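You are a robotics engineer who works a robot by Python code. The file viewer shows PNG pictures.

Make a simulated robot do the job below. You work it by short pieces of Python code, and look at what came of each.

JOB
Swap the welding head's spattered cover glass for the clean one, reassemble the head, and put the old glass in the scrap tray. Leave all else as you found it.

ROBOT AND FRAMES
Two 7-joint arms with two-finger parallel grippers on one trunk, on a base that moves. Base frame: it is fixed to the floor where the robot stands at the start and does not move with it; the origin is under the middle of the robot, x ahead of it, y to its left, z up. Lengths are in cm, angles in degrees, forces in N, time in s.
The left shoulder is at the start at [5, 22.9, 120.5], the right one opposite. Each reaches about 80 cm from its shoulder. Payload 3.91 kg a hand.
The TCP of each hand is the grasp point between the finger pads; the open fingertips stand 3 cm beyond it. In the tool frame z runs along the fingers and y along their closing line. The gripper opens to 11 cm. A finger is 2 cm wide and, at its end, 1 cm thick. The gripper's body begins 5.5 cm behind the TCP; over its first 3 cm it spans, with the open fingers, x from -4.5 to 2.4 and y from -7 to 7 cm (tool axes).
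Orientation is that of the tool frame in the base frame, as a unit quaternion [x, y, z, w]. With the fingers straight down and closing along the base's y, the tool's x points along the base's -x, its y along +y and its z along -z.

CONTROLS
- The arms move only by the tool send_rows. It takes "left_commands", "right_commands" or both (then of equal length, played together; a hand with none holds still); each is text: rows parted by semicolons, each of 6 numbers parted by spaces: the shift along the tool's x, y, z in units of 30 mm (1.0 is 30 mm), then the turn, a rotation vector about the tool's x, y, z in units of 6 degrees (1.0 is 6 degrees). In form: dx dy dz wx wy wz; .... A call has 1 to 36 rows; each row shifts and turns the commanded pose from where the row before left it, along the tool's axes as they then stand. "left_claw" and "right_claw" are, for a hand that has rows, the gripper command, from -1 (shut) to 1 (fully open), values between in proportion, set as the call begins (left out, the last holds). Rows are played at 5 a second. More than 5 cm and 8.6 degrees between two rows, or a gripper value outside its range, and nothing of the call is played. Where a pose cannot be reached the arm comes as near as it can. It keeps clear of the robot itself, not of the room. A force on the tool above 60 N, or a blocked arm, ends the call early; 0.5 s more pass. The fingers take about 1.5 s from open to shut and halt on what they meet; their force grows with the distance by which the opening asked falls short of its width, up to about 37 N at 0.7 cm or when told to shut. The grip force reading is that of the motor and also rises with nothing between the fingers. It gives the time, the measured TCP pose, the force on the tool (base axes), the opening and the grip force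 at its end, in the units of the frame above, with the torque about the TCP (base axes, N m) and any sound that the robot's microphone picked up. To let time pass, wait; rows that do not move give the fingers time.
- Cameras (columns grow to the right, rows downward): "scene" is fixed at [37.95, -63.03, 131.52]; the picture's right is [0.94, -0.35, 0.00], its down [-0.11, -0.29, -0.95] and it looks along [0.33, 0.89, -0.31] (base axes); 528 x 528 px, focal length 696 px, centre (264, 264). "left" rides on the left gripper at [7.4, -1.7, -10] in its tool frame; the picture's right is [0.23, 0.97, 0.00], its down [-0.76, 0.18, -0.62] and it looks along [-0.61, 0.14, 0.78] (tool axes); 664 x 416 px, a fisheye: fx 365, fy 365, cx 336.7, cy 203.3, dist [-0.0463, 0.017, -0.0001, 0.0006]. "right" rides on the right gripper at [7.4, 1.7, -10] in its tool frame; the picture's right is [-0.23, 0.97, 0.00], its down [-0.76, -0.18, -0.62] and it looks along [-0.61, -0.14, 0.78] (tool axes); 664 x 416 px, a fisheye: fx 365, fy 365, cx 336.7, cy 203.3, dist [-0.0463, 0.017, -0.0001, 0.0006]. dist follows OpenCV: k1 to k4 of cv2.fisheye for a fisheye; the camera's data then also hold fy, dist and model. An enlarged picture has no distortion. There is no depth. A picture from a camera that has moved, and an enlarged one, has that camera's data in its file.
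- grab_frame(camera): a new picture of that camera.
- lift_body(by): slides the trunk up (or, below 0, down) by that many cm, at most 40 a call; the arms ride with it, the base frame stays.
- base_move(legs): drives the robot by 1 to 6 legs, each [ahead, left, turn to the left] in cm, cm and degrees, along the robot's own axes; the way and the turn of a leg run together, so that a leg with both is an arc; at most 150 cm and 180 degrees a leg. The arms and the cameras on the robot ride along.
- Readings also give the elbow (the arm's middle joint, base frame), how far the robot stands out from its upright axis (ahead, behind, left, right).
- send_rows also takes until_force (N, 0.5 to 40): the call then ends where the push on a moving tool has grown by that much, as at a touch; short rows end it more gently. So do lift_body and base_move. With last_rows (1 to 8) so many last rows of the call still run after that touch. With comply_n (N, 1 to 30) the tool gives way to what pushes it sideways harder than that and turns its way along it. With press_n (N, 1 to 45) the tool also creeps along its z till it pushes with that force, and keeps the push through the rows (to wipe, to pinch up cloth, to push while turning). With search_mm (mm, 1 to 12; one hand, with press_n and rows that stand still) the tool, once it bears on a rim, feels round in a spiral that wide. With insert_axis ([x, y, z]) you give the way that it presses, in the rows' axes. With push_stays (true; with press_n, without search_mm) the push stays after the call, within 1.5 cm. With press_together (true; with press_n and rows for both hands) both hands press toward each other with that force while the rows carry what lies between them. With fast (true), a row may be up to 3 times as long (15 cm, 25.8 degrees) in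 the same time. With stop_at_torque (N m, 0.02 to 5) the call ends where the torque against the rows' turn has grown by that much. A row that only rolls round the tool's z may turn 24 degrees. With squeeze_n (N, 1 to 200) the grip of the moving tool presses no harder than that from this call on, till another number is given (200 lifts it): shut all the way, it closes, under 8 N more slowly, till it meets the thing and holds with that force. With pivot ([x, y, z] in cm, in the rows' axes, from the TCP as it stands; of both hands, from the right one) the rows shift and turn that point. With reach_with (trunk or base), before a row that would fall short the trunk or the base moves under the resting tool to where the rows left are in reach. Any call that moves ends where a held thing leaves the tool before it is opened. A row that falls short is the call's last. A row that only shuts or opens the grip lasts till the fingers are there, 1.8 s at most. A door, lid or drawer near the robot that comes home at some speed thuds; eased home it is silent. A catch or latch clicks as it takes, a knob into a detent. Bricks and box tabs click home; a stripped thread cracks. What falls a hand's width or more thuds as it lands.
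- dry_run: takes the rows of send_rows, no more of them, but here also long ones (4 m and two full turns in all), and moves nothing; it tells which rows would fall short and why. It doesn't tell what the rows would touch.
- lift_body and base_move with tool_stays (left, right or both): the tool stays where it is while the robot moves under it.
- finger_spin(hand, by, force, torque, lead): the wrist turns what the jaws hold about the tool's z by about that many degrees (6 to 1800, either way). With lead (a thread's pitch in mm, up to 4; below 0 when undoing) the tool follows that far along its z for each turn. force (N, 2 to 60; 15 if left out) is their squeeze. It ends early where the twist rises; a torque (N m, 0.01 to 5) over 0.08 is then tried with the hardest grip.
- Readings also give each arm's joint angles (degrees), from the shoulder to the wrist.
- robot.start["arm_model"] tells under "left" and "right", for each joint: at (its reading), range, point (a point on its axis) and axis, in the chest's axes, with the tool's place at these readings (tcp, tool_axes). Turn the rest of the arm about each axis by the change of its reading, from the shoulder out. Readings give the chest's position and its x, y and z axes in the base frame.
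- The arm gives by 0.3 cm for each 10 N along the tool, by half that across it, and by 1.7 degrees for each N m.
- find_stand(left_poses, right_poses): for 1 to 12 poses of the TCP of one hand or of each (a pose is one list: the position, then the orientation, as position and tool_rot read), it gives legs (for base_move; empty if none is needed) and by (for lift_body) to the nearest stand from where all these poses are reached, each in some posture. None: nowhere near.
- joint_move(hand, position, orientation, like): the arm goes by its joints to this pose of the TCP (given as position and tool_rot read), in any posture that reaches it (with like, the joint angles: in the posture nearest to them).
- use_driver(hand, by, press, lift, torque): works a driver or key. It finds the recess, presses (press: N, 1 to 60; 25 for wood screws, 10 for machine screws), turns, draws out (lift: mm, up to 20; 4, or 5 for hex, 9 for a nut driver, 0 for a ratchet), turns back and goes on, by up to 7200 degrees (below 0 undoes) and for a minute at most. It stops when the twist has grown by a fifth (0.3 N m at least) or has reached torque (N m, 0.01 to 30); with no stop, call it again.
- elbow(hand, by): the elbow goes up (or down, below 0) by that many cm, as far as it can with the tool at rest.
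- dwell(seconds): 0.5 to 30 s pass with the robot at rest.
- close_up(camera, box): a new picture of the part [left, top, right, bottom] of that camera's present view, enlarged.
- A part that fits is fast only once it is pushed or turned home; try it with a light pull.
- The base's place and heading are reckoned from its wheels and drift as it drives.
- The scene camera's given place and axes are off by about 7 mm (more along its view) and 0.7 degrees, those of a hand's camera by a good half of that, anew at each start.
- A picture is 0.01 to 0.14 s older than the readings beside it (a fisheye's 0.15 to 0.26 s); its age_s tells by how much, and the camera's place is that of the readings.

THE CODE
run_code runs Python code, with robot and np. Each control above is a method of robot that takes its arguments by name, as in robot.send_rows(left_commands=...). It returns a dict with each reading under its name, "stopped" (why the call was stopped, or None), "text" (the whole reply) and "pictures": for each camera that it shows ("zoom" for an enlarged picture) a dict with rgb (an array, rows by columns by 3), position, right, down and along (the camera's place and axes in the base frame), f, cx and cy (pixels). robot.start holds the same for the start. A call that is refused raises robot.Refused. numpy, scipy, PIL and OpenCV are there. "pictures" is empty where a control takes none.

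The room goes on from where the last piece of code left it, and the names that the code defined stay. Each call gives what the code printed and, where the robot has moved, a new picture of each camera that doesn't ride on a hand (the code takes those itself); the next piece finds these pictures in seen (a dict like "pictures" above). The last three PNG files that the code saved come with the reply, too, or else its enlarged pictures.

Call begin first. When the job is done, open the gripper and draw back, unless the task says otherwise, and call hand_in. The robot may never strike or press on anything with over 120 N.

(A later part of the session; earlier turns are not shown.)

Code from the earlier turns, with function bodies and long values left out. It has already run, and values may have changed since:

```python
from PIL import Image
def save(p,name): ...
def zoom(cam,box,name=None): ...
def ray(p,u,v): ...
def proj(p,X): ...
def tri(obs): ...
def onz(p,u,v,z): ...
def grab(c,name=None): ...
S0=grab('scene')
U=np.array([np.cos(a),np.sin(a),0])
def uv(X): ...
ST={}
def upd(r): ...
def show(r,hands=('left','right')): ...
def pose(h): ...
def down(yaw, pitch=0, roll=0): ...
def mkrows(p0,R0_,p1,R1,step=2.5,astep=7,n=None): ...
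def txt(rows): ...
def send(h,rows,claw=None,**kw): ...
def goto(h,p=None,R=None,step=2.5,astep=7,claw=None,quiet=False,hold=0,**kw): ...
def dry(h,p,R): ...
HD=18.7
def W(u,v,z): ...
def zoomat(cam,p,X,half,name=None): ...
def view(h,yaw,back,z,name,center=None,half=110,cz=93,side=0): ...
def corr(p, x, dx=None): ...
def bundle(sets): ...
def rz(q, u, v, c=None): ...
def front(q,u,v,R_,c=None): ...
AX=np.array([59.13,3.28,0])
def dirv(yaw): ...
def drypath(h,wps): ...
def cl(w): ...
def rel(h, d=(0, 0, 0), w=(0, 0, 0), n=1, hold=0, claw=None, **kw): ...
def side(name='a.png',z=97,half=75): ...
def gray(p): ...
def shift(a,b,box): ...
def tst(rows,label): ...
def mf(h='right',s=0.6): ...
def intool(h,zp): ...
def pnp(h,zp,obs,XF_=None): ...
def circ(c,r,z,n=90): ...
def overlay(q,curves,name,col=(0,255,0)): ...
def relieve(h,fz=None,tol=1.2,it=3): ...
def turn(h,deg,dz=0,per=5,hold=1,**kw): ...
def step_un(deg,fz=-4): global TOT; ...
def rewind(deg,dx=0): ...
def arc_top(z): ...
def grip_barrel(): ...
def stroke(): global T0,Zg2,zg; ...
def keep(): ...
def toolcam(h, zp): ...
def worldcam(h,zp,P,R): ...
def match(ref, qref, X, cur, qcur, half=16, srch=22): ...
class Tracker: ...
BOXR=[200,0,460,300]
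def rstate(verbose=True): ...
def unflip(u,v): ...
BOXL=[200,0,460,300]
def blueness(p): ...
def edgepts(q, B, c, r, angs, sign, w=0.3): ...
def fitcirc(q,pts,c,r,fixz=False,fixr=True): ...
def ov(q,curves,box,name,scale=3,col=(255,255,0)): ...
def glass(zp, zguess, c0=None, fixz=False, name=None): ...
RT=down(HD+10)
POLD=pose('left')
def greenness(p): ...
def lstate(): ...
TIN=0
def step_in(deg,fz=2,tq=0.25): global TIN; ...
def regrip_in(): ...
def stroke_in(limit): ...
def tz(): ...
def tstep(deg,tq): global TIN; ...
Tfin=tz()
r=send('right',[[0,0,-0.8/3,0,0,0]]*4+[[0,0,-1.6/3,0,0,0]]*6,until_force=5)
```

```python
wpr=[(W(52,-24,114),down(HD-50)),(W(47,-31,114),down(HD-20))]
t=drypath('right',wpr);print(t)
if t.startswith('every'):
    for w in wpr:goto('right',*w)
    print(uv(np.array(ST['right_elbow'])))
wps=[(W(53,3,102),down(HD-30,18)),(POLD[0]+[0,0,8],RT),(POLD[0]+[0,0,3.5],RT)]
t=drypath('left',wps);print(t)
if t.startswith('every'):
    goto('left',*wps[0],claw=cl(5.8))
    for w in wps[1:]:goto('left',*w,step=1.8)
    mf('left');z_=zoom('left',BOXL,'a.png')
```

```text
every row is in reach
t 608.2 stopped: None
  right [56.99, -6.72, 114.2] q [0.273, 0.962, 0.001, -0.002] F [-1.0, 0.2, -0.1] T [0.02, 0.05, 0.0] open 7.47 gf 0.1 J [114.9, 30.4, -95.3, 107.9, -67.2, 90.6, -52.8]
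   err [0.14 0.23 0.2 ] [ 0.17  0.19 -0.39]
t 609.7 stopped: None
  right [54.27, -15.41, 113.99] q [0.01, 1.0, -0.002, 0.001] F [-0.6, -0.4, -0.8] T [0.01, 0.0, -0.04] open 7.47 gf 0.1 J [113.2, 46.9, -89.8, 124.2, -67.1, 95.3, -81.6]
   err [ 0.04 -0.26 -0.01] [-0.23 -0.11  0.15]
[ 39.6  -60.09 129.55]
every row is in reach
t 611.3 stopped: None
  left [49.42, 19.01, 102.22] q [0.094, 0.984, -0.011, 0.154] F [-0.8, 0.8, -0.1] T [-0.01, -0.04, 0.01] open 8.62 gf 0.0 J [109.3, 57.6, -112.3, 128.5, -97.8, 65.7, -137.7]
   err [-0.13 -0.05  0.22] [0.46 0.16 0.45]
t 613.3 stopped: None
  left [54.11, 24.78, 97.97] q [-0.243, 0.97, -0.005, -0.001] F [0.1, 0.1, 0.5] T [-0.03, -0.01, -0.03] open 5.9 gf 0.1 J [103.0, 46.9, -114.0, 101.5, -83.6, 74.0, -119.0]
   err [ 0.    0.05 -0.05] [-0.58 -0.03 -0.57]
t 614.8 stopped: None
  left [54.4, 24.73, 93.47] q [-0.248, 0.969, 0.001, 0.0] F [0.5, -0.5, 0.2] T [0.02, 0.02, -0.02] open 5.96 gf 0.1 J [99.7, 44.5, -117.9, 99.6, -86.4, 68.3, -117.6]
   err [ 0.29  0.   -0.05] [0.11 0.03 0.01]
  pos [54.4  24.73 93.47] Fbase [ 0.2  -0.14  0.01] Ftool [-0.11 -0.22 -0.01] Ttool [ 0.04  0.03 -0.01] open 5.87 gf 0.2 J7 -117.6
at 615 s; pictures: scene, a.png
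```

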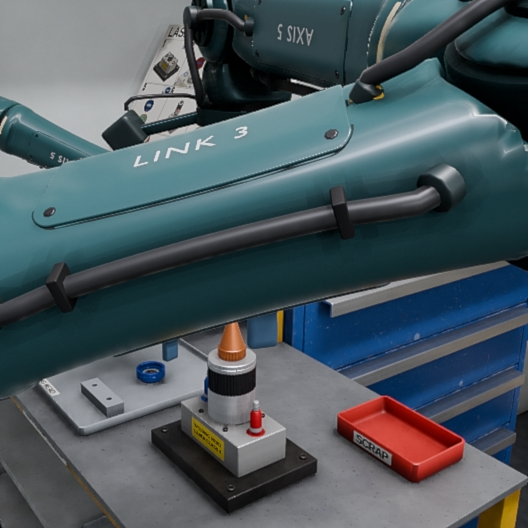

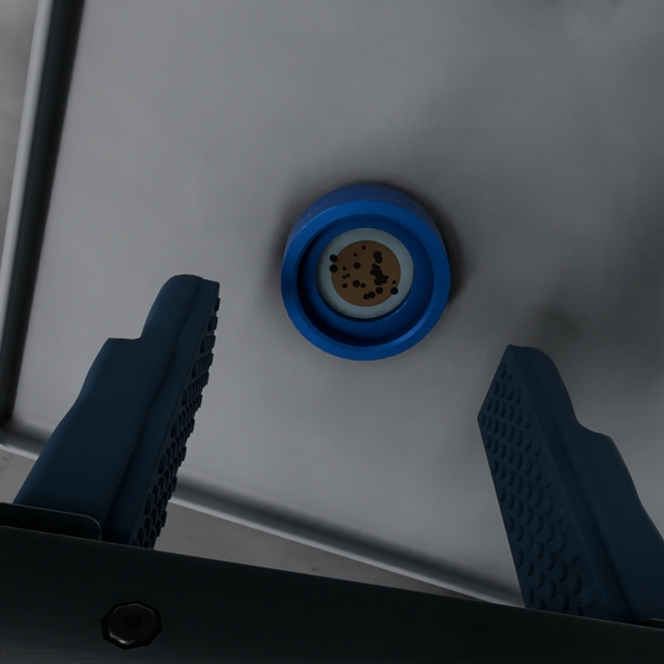

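```python
TG2=np.array([-0.02,0.09,2.68])
q=toolcam('left',z_);c0=onz(q,366,274,6.3);c=glass(z_,6.3,c0)
d=c-TG2-[0,0,1.3]
send('left',[list(d/3/3)+[0,0,0]]*3+[[0]*6]*2);c=glass(zoom('left',BOXL),4.0,TG2+[0,0,1.3])
for i in range(3):
    d=c-TG2
    if np.abs(d).max()<0.1:break
    n=int(np.ceil(np.linalg.norm(d)/0.4))
    r=send('left',[list(d/3/n)+[0,0,0]]*n+[[0]*6]*2,until_force=3)
    if r['stopped']:print(r['stopped']);break
    c=glass(zoom('left',BOXL),2.7,TG2)
r=send('left',[[0]*6]*9,claw=-1,squeeze_n=7);mf('left')
send('left',[[0,0,-0.5/3,0,0,0]]*2+[[0,0,-1.2/3,0,0,0]]*2);c=glass(zoom('left',BOXL),2.7,TG2)
wps=[(W(58,7,104),RT),(W(55,4,112),RT)]
t=drypath('left',wps);print(t)
if t.startswith('every') and np.abs(c-TG2).max()<0.25:
    for w in wps:goto('left',*w,step=1.8)
    mf('left');c=glass(zoom('left',BOXL),2.7,TG2);save(grab('left'),'a.png');save(grab('right'),'b.png')
```

```text
disc [0.29 0.17 6.07] e 0.007 72
   disc [-0.17  0.15  4.03] e 0.008 72
   disc [-0.13  0.11  2.57] e 0.009 72
   disc [-0.04  0.05  2.77] e 0.012 72
  pos [54.13 24.71 89.94] Fbase [ 0.22 -0.04  0.07] Ftool [-0.17 -0.14 -0.07] Ttool [-0.   -0.01  0.01] open 3.9 gf 5.0 J7 -116.9
   disc [-0.06  0.1   2.78] e 0.007 72
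every row is in reach
t 626.3 stopped: None
  left [53.09, 24.14, 104.31] q [-0.248, 0.969, 0.0, 0.001] F [0.4, 0.2, -0.1] T [-0.01, -0.02, 0.01] open 3.9 gf 4.6 J [111.0, 48.3, -111.8, 104.8, -78.0, 81.1, -117.3]
   err [ 0.01 -0.26  0.31] [ 0.03 -0.11  0.01]
t 627.8 stopped: None
  left [51.09, 20.68, 111.85] q [-0.248, 0.969, 0.001, 0.0] F [0.0, -0.5, 0.3] T [-0.01, -0.03, -0.02] open 3.9 gf 4.9 J [119.4, 46.8, -107.3, 108.6, -70.0, 88.4, -111.7]
   err [-0.05  0.06 -0.15] [0.11 0.03 0.01]
  pos [ 51.11  20.65 111.81] Fbase [-0.21 -0.28 -0.44] Ftool [ 0.32 -0.15  0.44] Ttool [ 0.01 -0.02 -0.  ] open 3.9 gf 4.8 J7 -111.7
   disc [-0.04  0.09  2.75] e 0.012 72
at 628 s; pictures: scene, a.png, b.png
```

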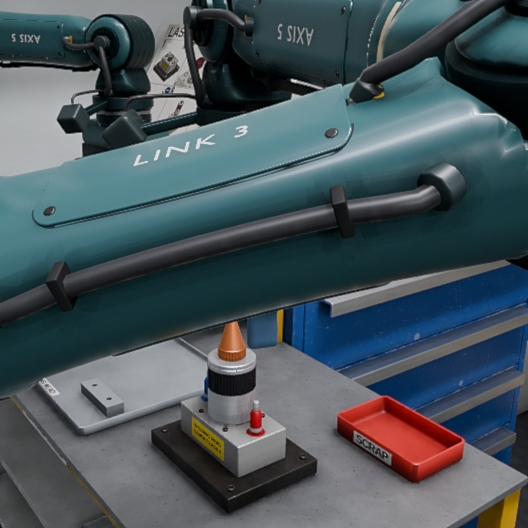

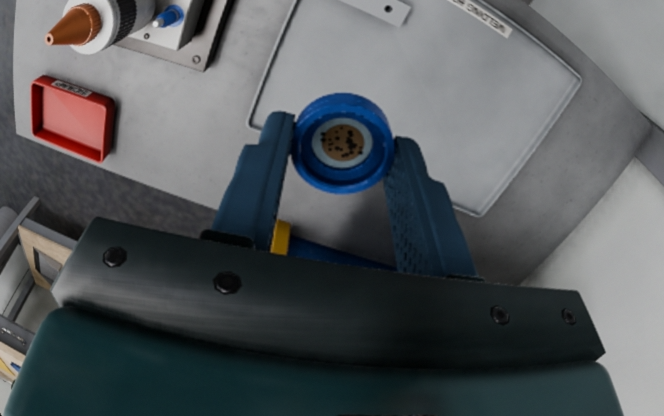

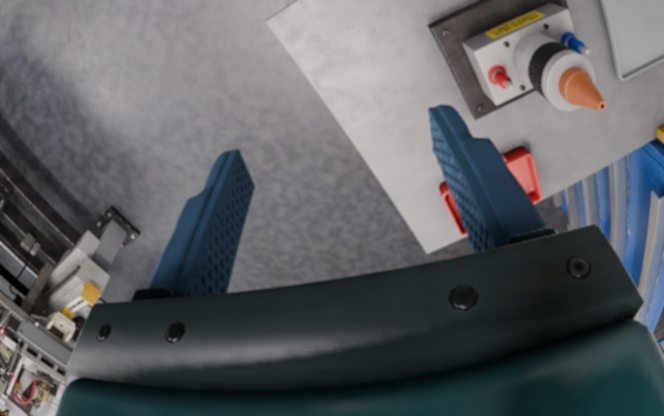

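```python
send('left',[[0,0,-1/3,0,0,0]]*2)
r=upd(robot.base_move(legs=[[3,-17,0]]));show(r);print(r['robot x, y, heading'],uv(np.array(ST['left_elbow'])),uv(np.array(ST['right_elbow'])))
mf('left');c=glass(zoom('left',BOXL),2.7,TG2)
SC=W(73,-25.5,0)
wps=[(SC+[0,0,112]-4*U,down(HD-5)),(SC+[0,0,100],down(HD)),(SC+[0,0,89.5],down(HD))]
print(drypath('left',wps))
pL=grab('left','a.png')
```

```text
t 632.0 stopped: stopped in leg 1: the robot was blocked (the scanner: something stands in the base's way); the commanded pose is now the measured one
  left [52.18, 18.74, 113.86] q [-0.248, 0.969, 0.001, 0.0] F [-0.6, -0.8, -0.8] T [0.01, 0.04, -0.02] open 3.9 gf 4.6 J [120.8, 46.3, -105.8, 107.1, -68.1, 90.9, -112.3]
  right [55.23, -17.25, 113.85] q [0.01, 1.0, -0.003, -0.001] F [-0.3, -0.4, 0.2] T [-0.02, 0.03, 0.0] open 7.47 gf 0.0 J [114.3, 46.7, -90.9, 124.0, -66.6, 94.8, -81.8]
[18.42, -13.37, 18.7] [ 37.14  26.04 131.64] [ 40.02 -62.22 129.95]
  pos [ 52.18  18.74 113.86] Fbase [-0.28  0.1  -0.45] Ftool [0.2  0.22 0.45] Ttool [-0.    0.02 -0.02] open 3.9 gf 4.4 J7 -112.3
   disc [-0.05  0.1   2.77] e 0.008 72
left hand would fall short: row 10, 13 (row 10: joint 2 at its end (1 is at the shoulder); short by 4.3 cm and 2.0 degrees; no clear posture reaches the last pose from here; it does with the base 10.0 cm ahead and 0.0 to the left; it does with the tool turned by [10.0, -28.0, 0.0] degrees about the base axes; with reach_with the robot looks for a place from which the rows are in reach)
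at 633 s; pictures: scene, a.png
```

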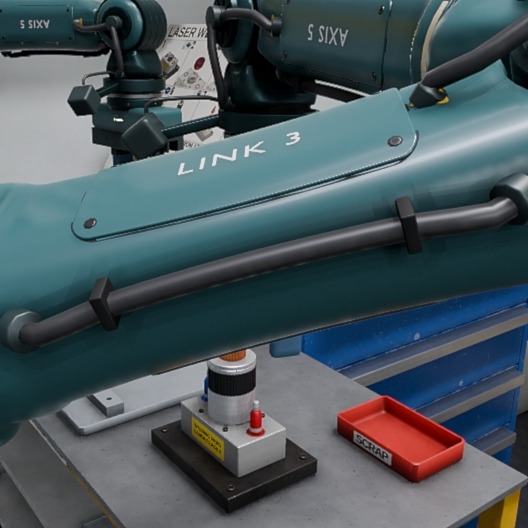

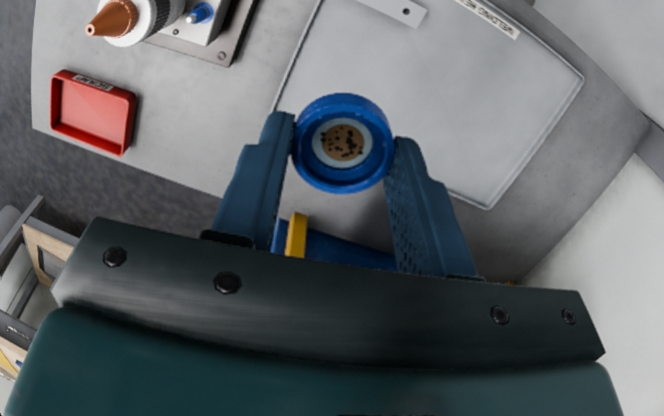

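```python
print(r['text'])
t=drypath('right',[(W(42,-38,116),down(HD-125))]);print(t)
if t.startswith('every'):
    goto('right',W(42,-38,116),down(HD-125),claw=1,hold=3);pR=grab('right','a.png')
```

```text
time: 632.0
left_position: [52.18, 18.74, 113.86]
left_tool_rot: [-0.248, 0.969, 0.001, 0.0]
left_contact_force: [-0.6, -0.8, -0.8]
left_wrist_torque: [0.01, 0.04, -0.02]
left_opening: 3.9
left_grasp_force: 4.6
left_joint angles: [120.8, 46.3, -105.8, 107.1, -68.1, 90.9, -112.3]
left_elbow: [27.4, 36.15, 131.64]
right_position: [55.23, -17.25, 113.85]
right_tool_rot: [0.01, 1.0, -0.003, -0.001]
right_contact_force: [-0.3, -0.4, 0.2]
right_wrist_torque: [-0.02, 0.03, 0.0]
right_opening: 7.47
right_grasp_force: 0.0
right_joint angles: [114.3, 46.7, -90.9, 124.0, -66.6, 94.8, -81.8]
right_elbow: [57.13, -47.01, 129.95]
trunk travel left (down, up): [-42.5, 7.8]
robot x, y, heading: [18.42, -13.37, 18.7]
stands out: [47.1, 29.5, 50.7, 50.0]
chest position: [18.58, -13.36, 120.55]
chest axes: [[0.9461, 0.3238, 0.0], [-0.3238, 0.9461, 0.0], [0.0, 0.0, 1.0]]
stops so far: 1
stopped in leg 1: the robot was blocked (the scanner: something stands in the base's way); the commanded pose is now the measured one
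every row is in reach
t 636.4 stopped: None
  right [51.74, -23.27, 115.91] q [0.799, 0.601, -0.001, 0.0] F [0.1, -0.2, -0.9] T [0.01, 0.0, 0.02] open 11.0 gf 0.0 J [131.6, 58.7, -100.3, 133.9, -56.9, 93.9, 19.5]
   err [ 0.13  0.07 -0.09] [-0.07  0.09  0.2 ]
at 636 s; pictures: scene, a.png
```

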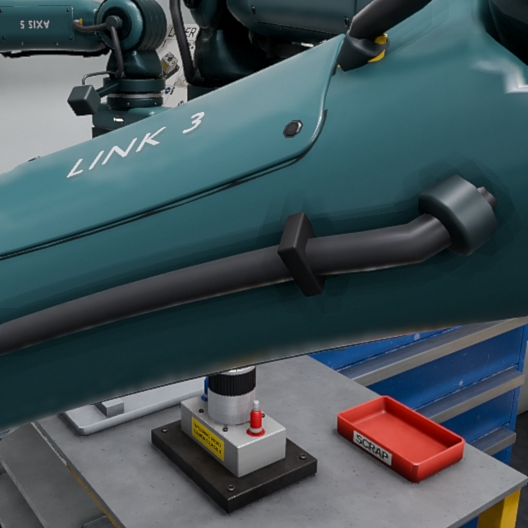

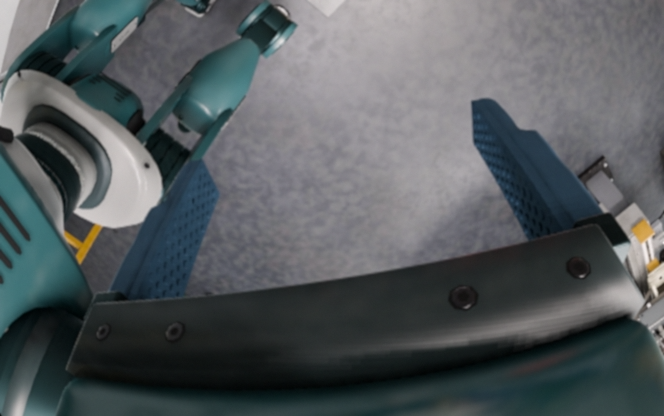

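```python
goto('right',W(48,-34,115),down(HD-20))
r=upd(robot.base_move(legs=[[-1,-18,0]]));show(r);print(r['robot x, y, heading'],uv(np.array(ST['left_elbow'])),uv(np.array(ST['right_elbow'])))
mf('left');c=glass(zoom('left',BOXL),2.7,TG2)
wps=[(SC+[0,0,110]-4*U,down(HD-5)),(SC+[0,0,100],down(HD)),(SC+[0,0,89.5],down(HD))]
print(drypath('left',wps))
pL=grab('left','a.png')
```

```text
t 639.9 stopped: None
  right [56.1, -17.82, 115.15] q [0.011, 1.0, 0.0, 0.0] F [0.7, 0.1, 0.3] T [0.02, -0.01, 0.0] open 11.0 gf 0.1 J [114.8, 48.0, -89.7, 122.5, -65.8, 96.7, -83.9]
   err [ 0.   -0.12  0.15] [0.   0.   0.04]
t 642.2 stopped: None
  left [56.99, 1.61, 113.77] q [-0.25, 0.968, 0.0, -0.001] F [0.1, 1.3, -0.8] T [-0.01, 0.0, 0.01] open 3.9 gf 5.1 J [120.8, 46.3, -105.8, 107.0, -68.1, 90.9, -112.3]
  right [61.03, -34.94, 115.22] q [0.011, 1.0, 0.0, 0.0] F [-0.3, -0.2, 0.3] T [0.0, 0.01, -0.01] open 11.0 gf 0.1 J [114.8, 48.0, -89.6, 122.5, -65.8, 96.7, -83.7]
[23.29, -30.79, 19.1] [ 36.55   7.82 131.83] [ 39.01 -80.59 129.45]
  pos [ 57.05   1.38 113.8 ] Fbase [ 0.01  0.1  -0.16] Ftool [-0.06  0.08  0.16] Ttool [ 0.02 -0.01 -0.01] open 3.9 gf 4.5 J7 -112.3
   disc [-0.02  0.08  2.7 ] e 0.012 72
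every row is in reach
at 643 s; pictures: scene, a.png
```

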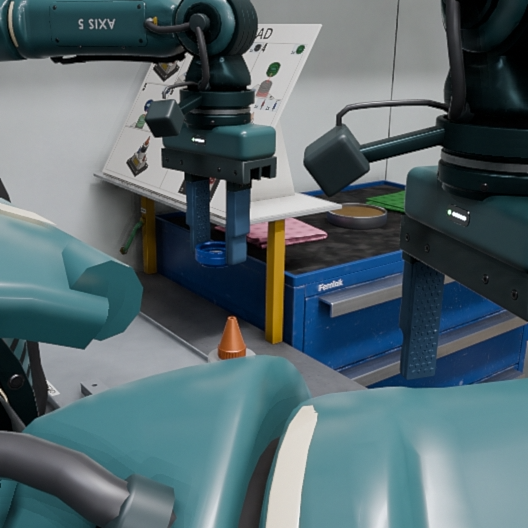

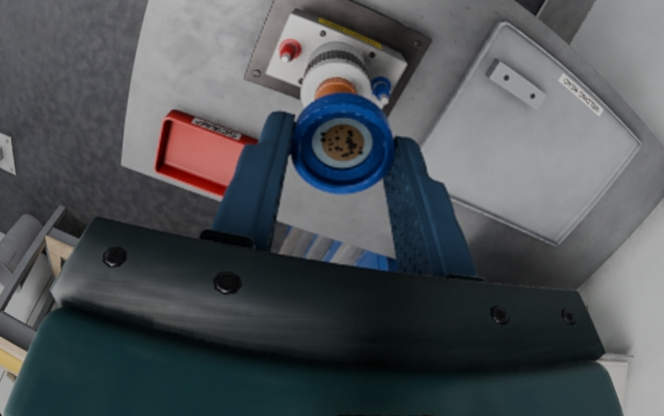

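```python
def clear():
    e=np.array(ST['left_elbow']);P,R=pose('left');w=P+R.apply([0,0,-19]);T=AX+[0,0,103.6]
    t=np.clip((T-e)@(w-e)/((w-e)@(w-e)),0,1);d=np.linalg.norm(e+t*(w-e)-T);print('   elbow',uv(e),'forearm axis to nozzle %.1f'%d);return d
goto('left',*wps[0],step=1.8);clear()
goto('left',*wps[1],step=1.5);clear()
mf('left');pL=grab('left','a.png')
```

```text
t 645.2 stopped: None
  left [73.51, -3.06, 109.84] q [-0.119, 0.993, 0.002, 0.001] F [0.0, -0.1, -0.6] T [0.01, -0.01, -0.03] open 3.9 gf 4.4 J [107.0, 16.9, -104.4, 64.9, -71.7, 88.7, -139.6]
   err [ 0.02  0.13 -0.16] [ 0.24 -0.09 -0.03]
   elbow [ 46.34  -5.58 129.05] forearm axis to nozzle 25.3
t 647.2 stopped: None
  left [77.26, -2.05, 100.14] q [-0.16, 0.987, 0.001, -0.003] F [-0.1, 0.5, -0.1] T [0.0, 0.02, -0.02] open 3.9 gf 4.6 J [95.7, 10.3, -106.7, 50.2, -75.5, 81.9, -142.6]
   err [-0.04 -0.09  0.14] [ 0.06  0.36 -0.28]
   elbow [ 48.16  -9.48 123.09] forearm axis to nozzle 17.9
  pos [ 77.25  -2.04 100.17] Fbase [ 0.17 -0.13 -0.27] Ftool [-0.12 -0.18  0.27] Ttool [ 0.01 -0.01  0.01] open 3.9 gf 4.3 J7 -142.5
at 648 s; pictures: scene, a.png
```

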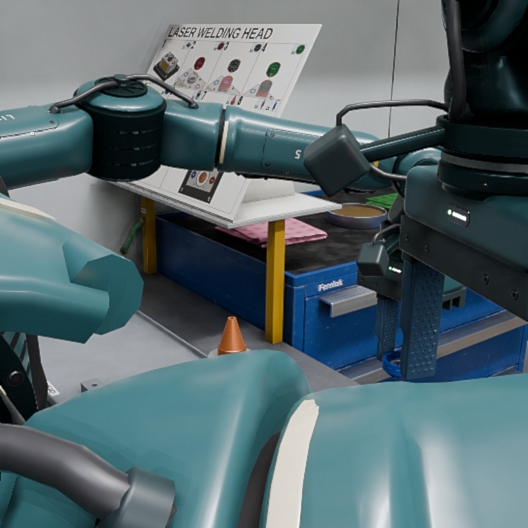

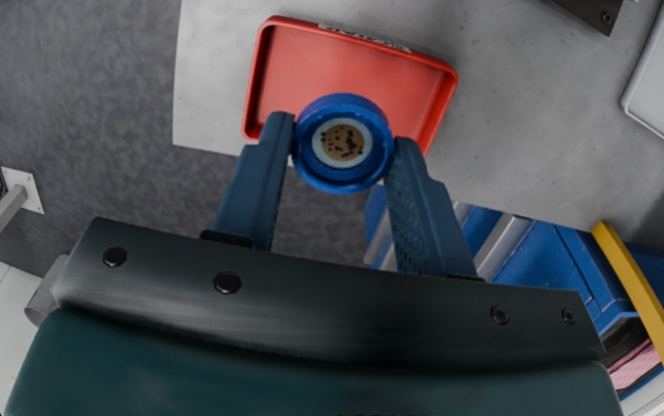

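```python
P,R=pose('left');qw=worldcam('left',pL,P,R)
cs=[onz(qw,u,v,88.6) for u,v in [(264,14),(461,70),(241,134)]]
for c_ in cs:print(uv(c_))
ctr=(cs[1]+cs[2])/2;print('centre',uv(ctr))
tgt=np.array([ctr[0],ctr[1],93.0])
print(drypath('left',[(tgt,down(HD)),(tgt-[0,0,3.5],down(HD))]))
if np.linalg.norm((ctr-SC)[:2])<2.5:
    goto('left',tgt,down(HD),step=1.0,until_force=4,hold=1);clear();mf('left');pL=grab('left','a.png')
```

```text
[ 69.95 -30.83  88.6 ]
[ 70.33 -18.07  88.6 ]
[ 78.48 -31.08  88.6 ]
centre [ 74.4  -24.57  88.6 ]
every row is in reach
t 651.1 stopped: None
  left [78.26, -0.73, 92.96] q [-0.163, 0.987, 0.0, 0.0] F [0.5, 0.7, -0.1] T [0.01, -0.01, -0.02] open 3.9 gf 5.1 J [87.4, 6.6, -107.7, 39.9, -77.6, 76.5, -148.2]
   err [-0.09 -0.08 -0.04] [0.   0.   0.06]
   elbow [ 48.46 -10.99 118.44] forearm axis to nozzle 12.4
  pos [78.25 -0.72 93.  ] Fbase [-0.39  0.23 -0.39] Ftool [0.3  0.34 0.39] Ttool [ 0.05 -0.    0.01] open 3.9 gf 4.9 J7 -148.1
at 652 s; pictures: scene, a.png
```

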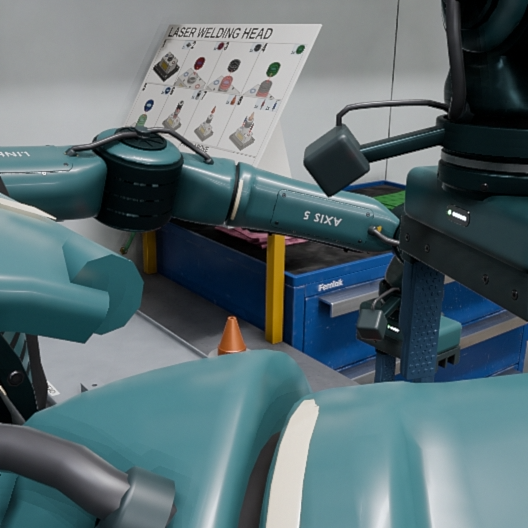

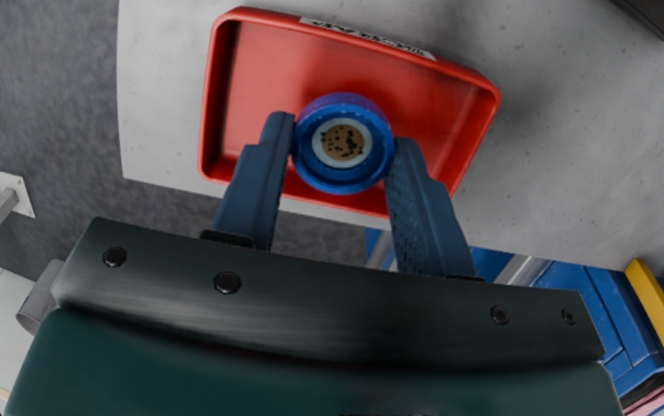

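```python
P,R=pose('left');qw=worldcam('left',pL,P,R)
cs=[onz(qw,u,v,88.6) for u,v in [(213,12),(506,92),(196,176)]]
print([uv(c_) for c_ in cs],uv((cs[1]+cs[2])/2),uv(P))
r=send('left',[[0,0,0.12/3,0,0,0]]*30,until_force=2);print(r['stopped']);mf('left');clear()
if r['stopped'] and pose('left')[0][2]<90.7:
    send('left',[[0,0,0.03/3,0,0,0]]+[[0]*6])
    send('left',[[0]*6]*6,claw=cl(5.6));mf('left')
    r=send('left',[[0,0,-0.6/3,0,0,0]]*5+[[0,0,-1.5/3,0,0,0]]*5);mf('left')
pL=grab('left','a.png')
```

```text
[array([ 70.26, -30.99,  88.6 ]), array([ 70.45, -17.75,  88.6 ]), array([ 78.73, -31.14,  88.6 ])] [ 74.59 -24.44  88.6 ] [ 74.28 -24.61  93.  ]
stopped in row 28 (left hand): the force on the tool changed by as much as was asked; the commanded pose now lies on the row's line, as far along as the tool got
  pos [78.39 -0.6  90.05] Fbase [ 0.21 -0.23 -0.19] Ftool [-0.12 -0.28  0.19] Ttool [-0.02 -0.01  0.01] open 3.9 gf 4.8 J7 -150.1
   elbow [ 48.05 -12.09 116.72] forearm axis to nozzle 10.3
  pos [78.39 -0.61 90.05] Fbase [-0.39 -0.1  -0.06] Ftool [0.4  0.03 0.06] Ttool [ 0.01  0.   -0.  ] open 5.63 gf 0.1 J7 -150.1
  pos [ 78.24  -0.58 100.45] Fbase [ 0.2   0.42 -0.02] Ftool [-0.32  0.33  0.02] Ttool [-0.03 -0.    0.01] open 5.63 gf 0.1 J7 -146.4
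at 664 s; pictures: scene, a.png
```

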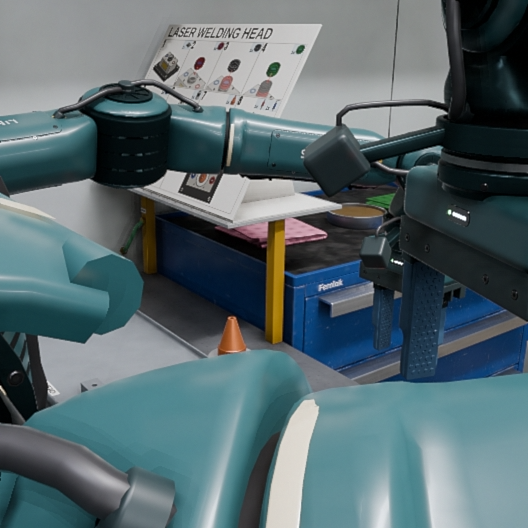

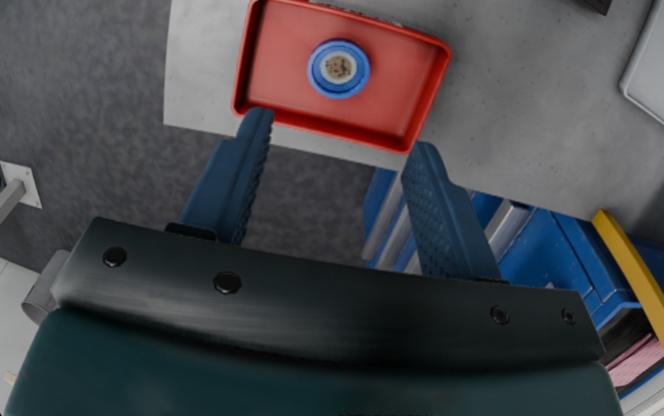

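```python
wps=[(W(71,-23,114),down(HD)),(W(48,-12,116),down(HD))]
t=drypath('left',wps);print(t)
if t.startswith('every'):
    goto('left',*wps[0],claw=1);goto('left',*wps[1])
    r=upd(robot.base_move(legs=[[-8,16,0],[-14,4,0]]));show(r);print(r['robot x, y, heading'],uv(np.array(ST['left_elbow'])))
    upd(robot.dwell(seconds=1))
    S9=grab('scene')
    d=np.abs(S9['rgb'].astype(int)-S0['rgb'].astype(int)).sum(2);Image.fromarray(np.clip(d*2,0,255).astype(np.uint8)).save('c.png')
    zoom('scene',[140,310,340,510],'a.png');zoom('scene',[320,370,500,510],'b.png')
```

```text
every row is in reach
t 666.0 stopped: None
  left [74.35, -0.34, 114.22] q [-0.163, 0.987, 0.0, 0.001] F [0.6, 0.5, 0.4] T [0.02, 0.03, 0.03] open 11.02 gf 0.1 J [108.2, 16.5, -100.2, 57.0, -72.8, 95.4, -140.6]
   err [-0.28 -0.15  0.22] [ 0.02 -0.11  0.06]
t 668.6 stopped: None
  left [49.47, 3.24, 115.7] q [-0.161, 0.987, 0.0, 0.003] F [-0.5, -0.3, 0.5] T [0.0, 0.02, -0.01] open 11.02 gf 0.1 J [122.5, 59.9, -99.2, 120.3, -66.6, 98.1, -119.6]
   err [ 0.1  -0.01 -0.3 ] [ 0.06 -0.34 -0.17]
t 671.9 stopped: None
  left [21.89, 14.9, 115.76] q [-0.16, 0.987, 0.0, 0.002] F [-0.7, -0.1, -0.5] T [-0.04, -0.01, 0.0] open 11.02 gf 0.0 J [122.5, 59.8, -99.3, 120.2, -66.5, 98.1, -119.6]
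  right [33.29, -23.4, 115.19] q [0.012, 1.0, 0.0, 0.001] F [0.0, -0.5, 0.2] T [0.02, -0.04, 0.03] open 11.0 gf 0.1 J [114.7, 48.1, -89.8, 122.7, -66.0, 96.5, -83.7]
[-3.94, -19.22, 19.0] [  8.82  32.13 129.88]
at 673 s; pictures: scene, c.png, a.png, b.png
```

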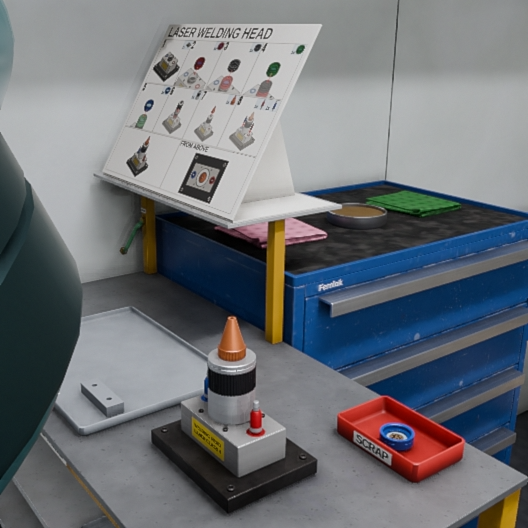

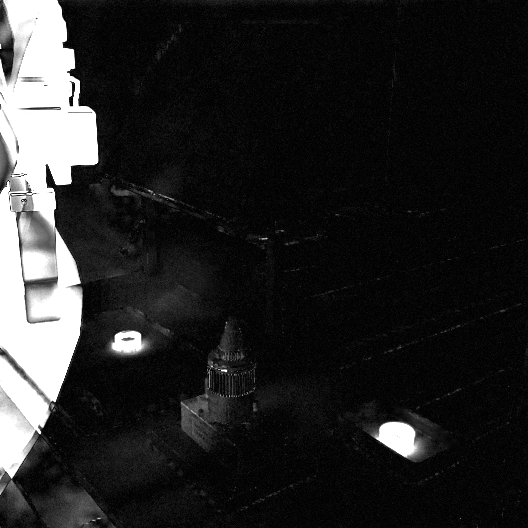

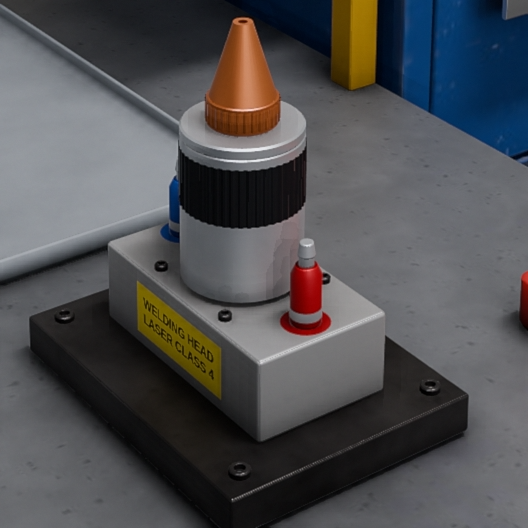

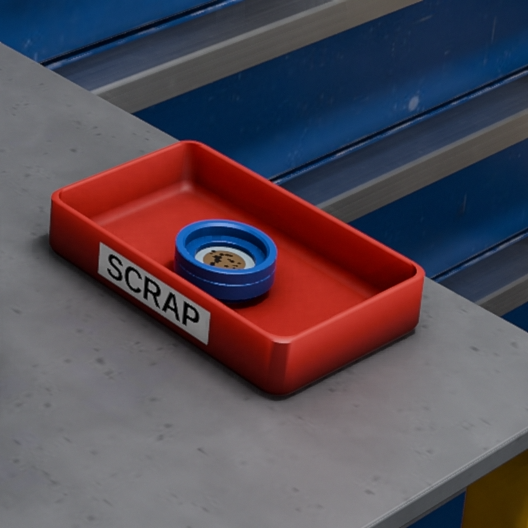

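Request:
hand_in()

```text
Handed in.
```

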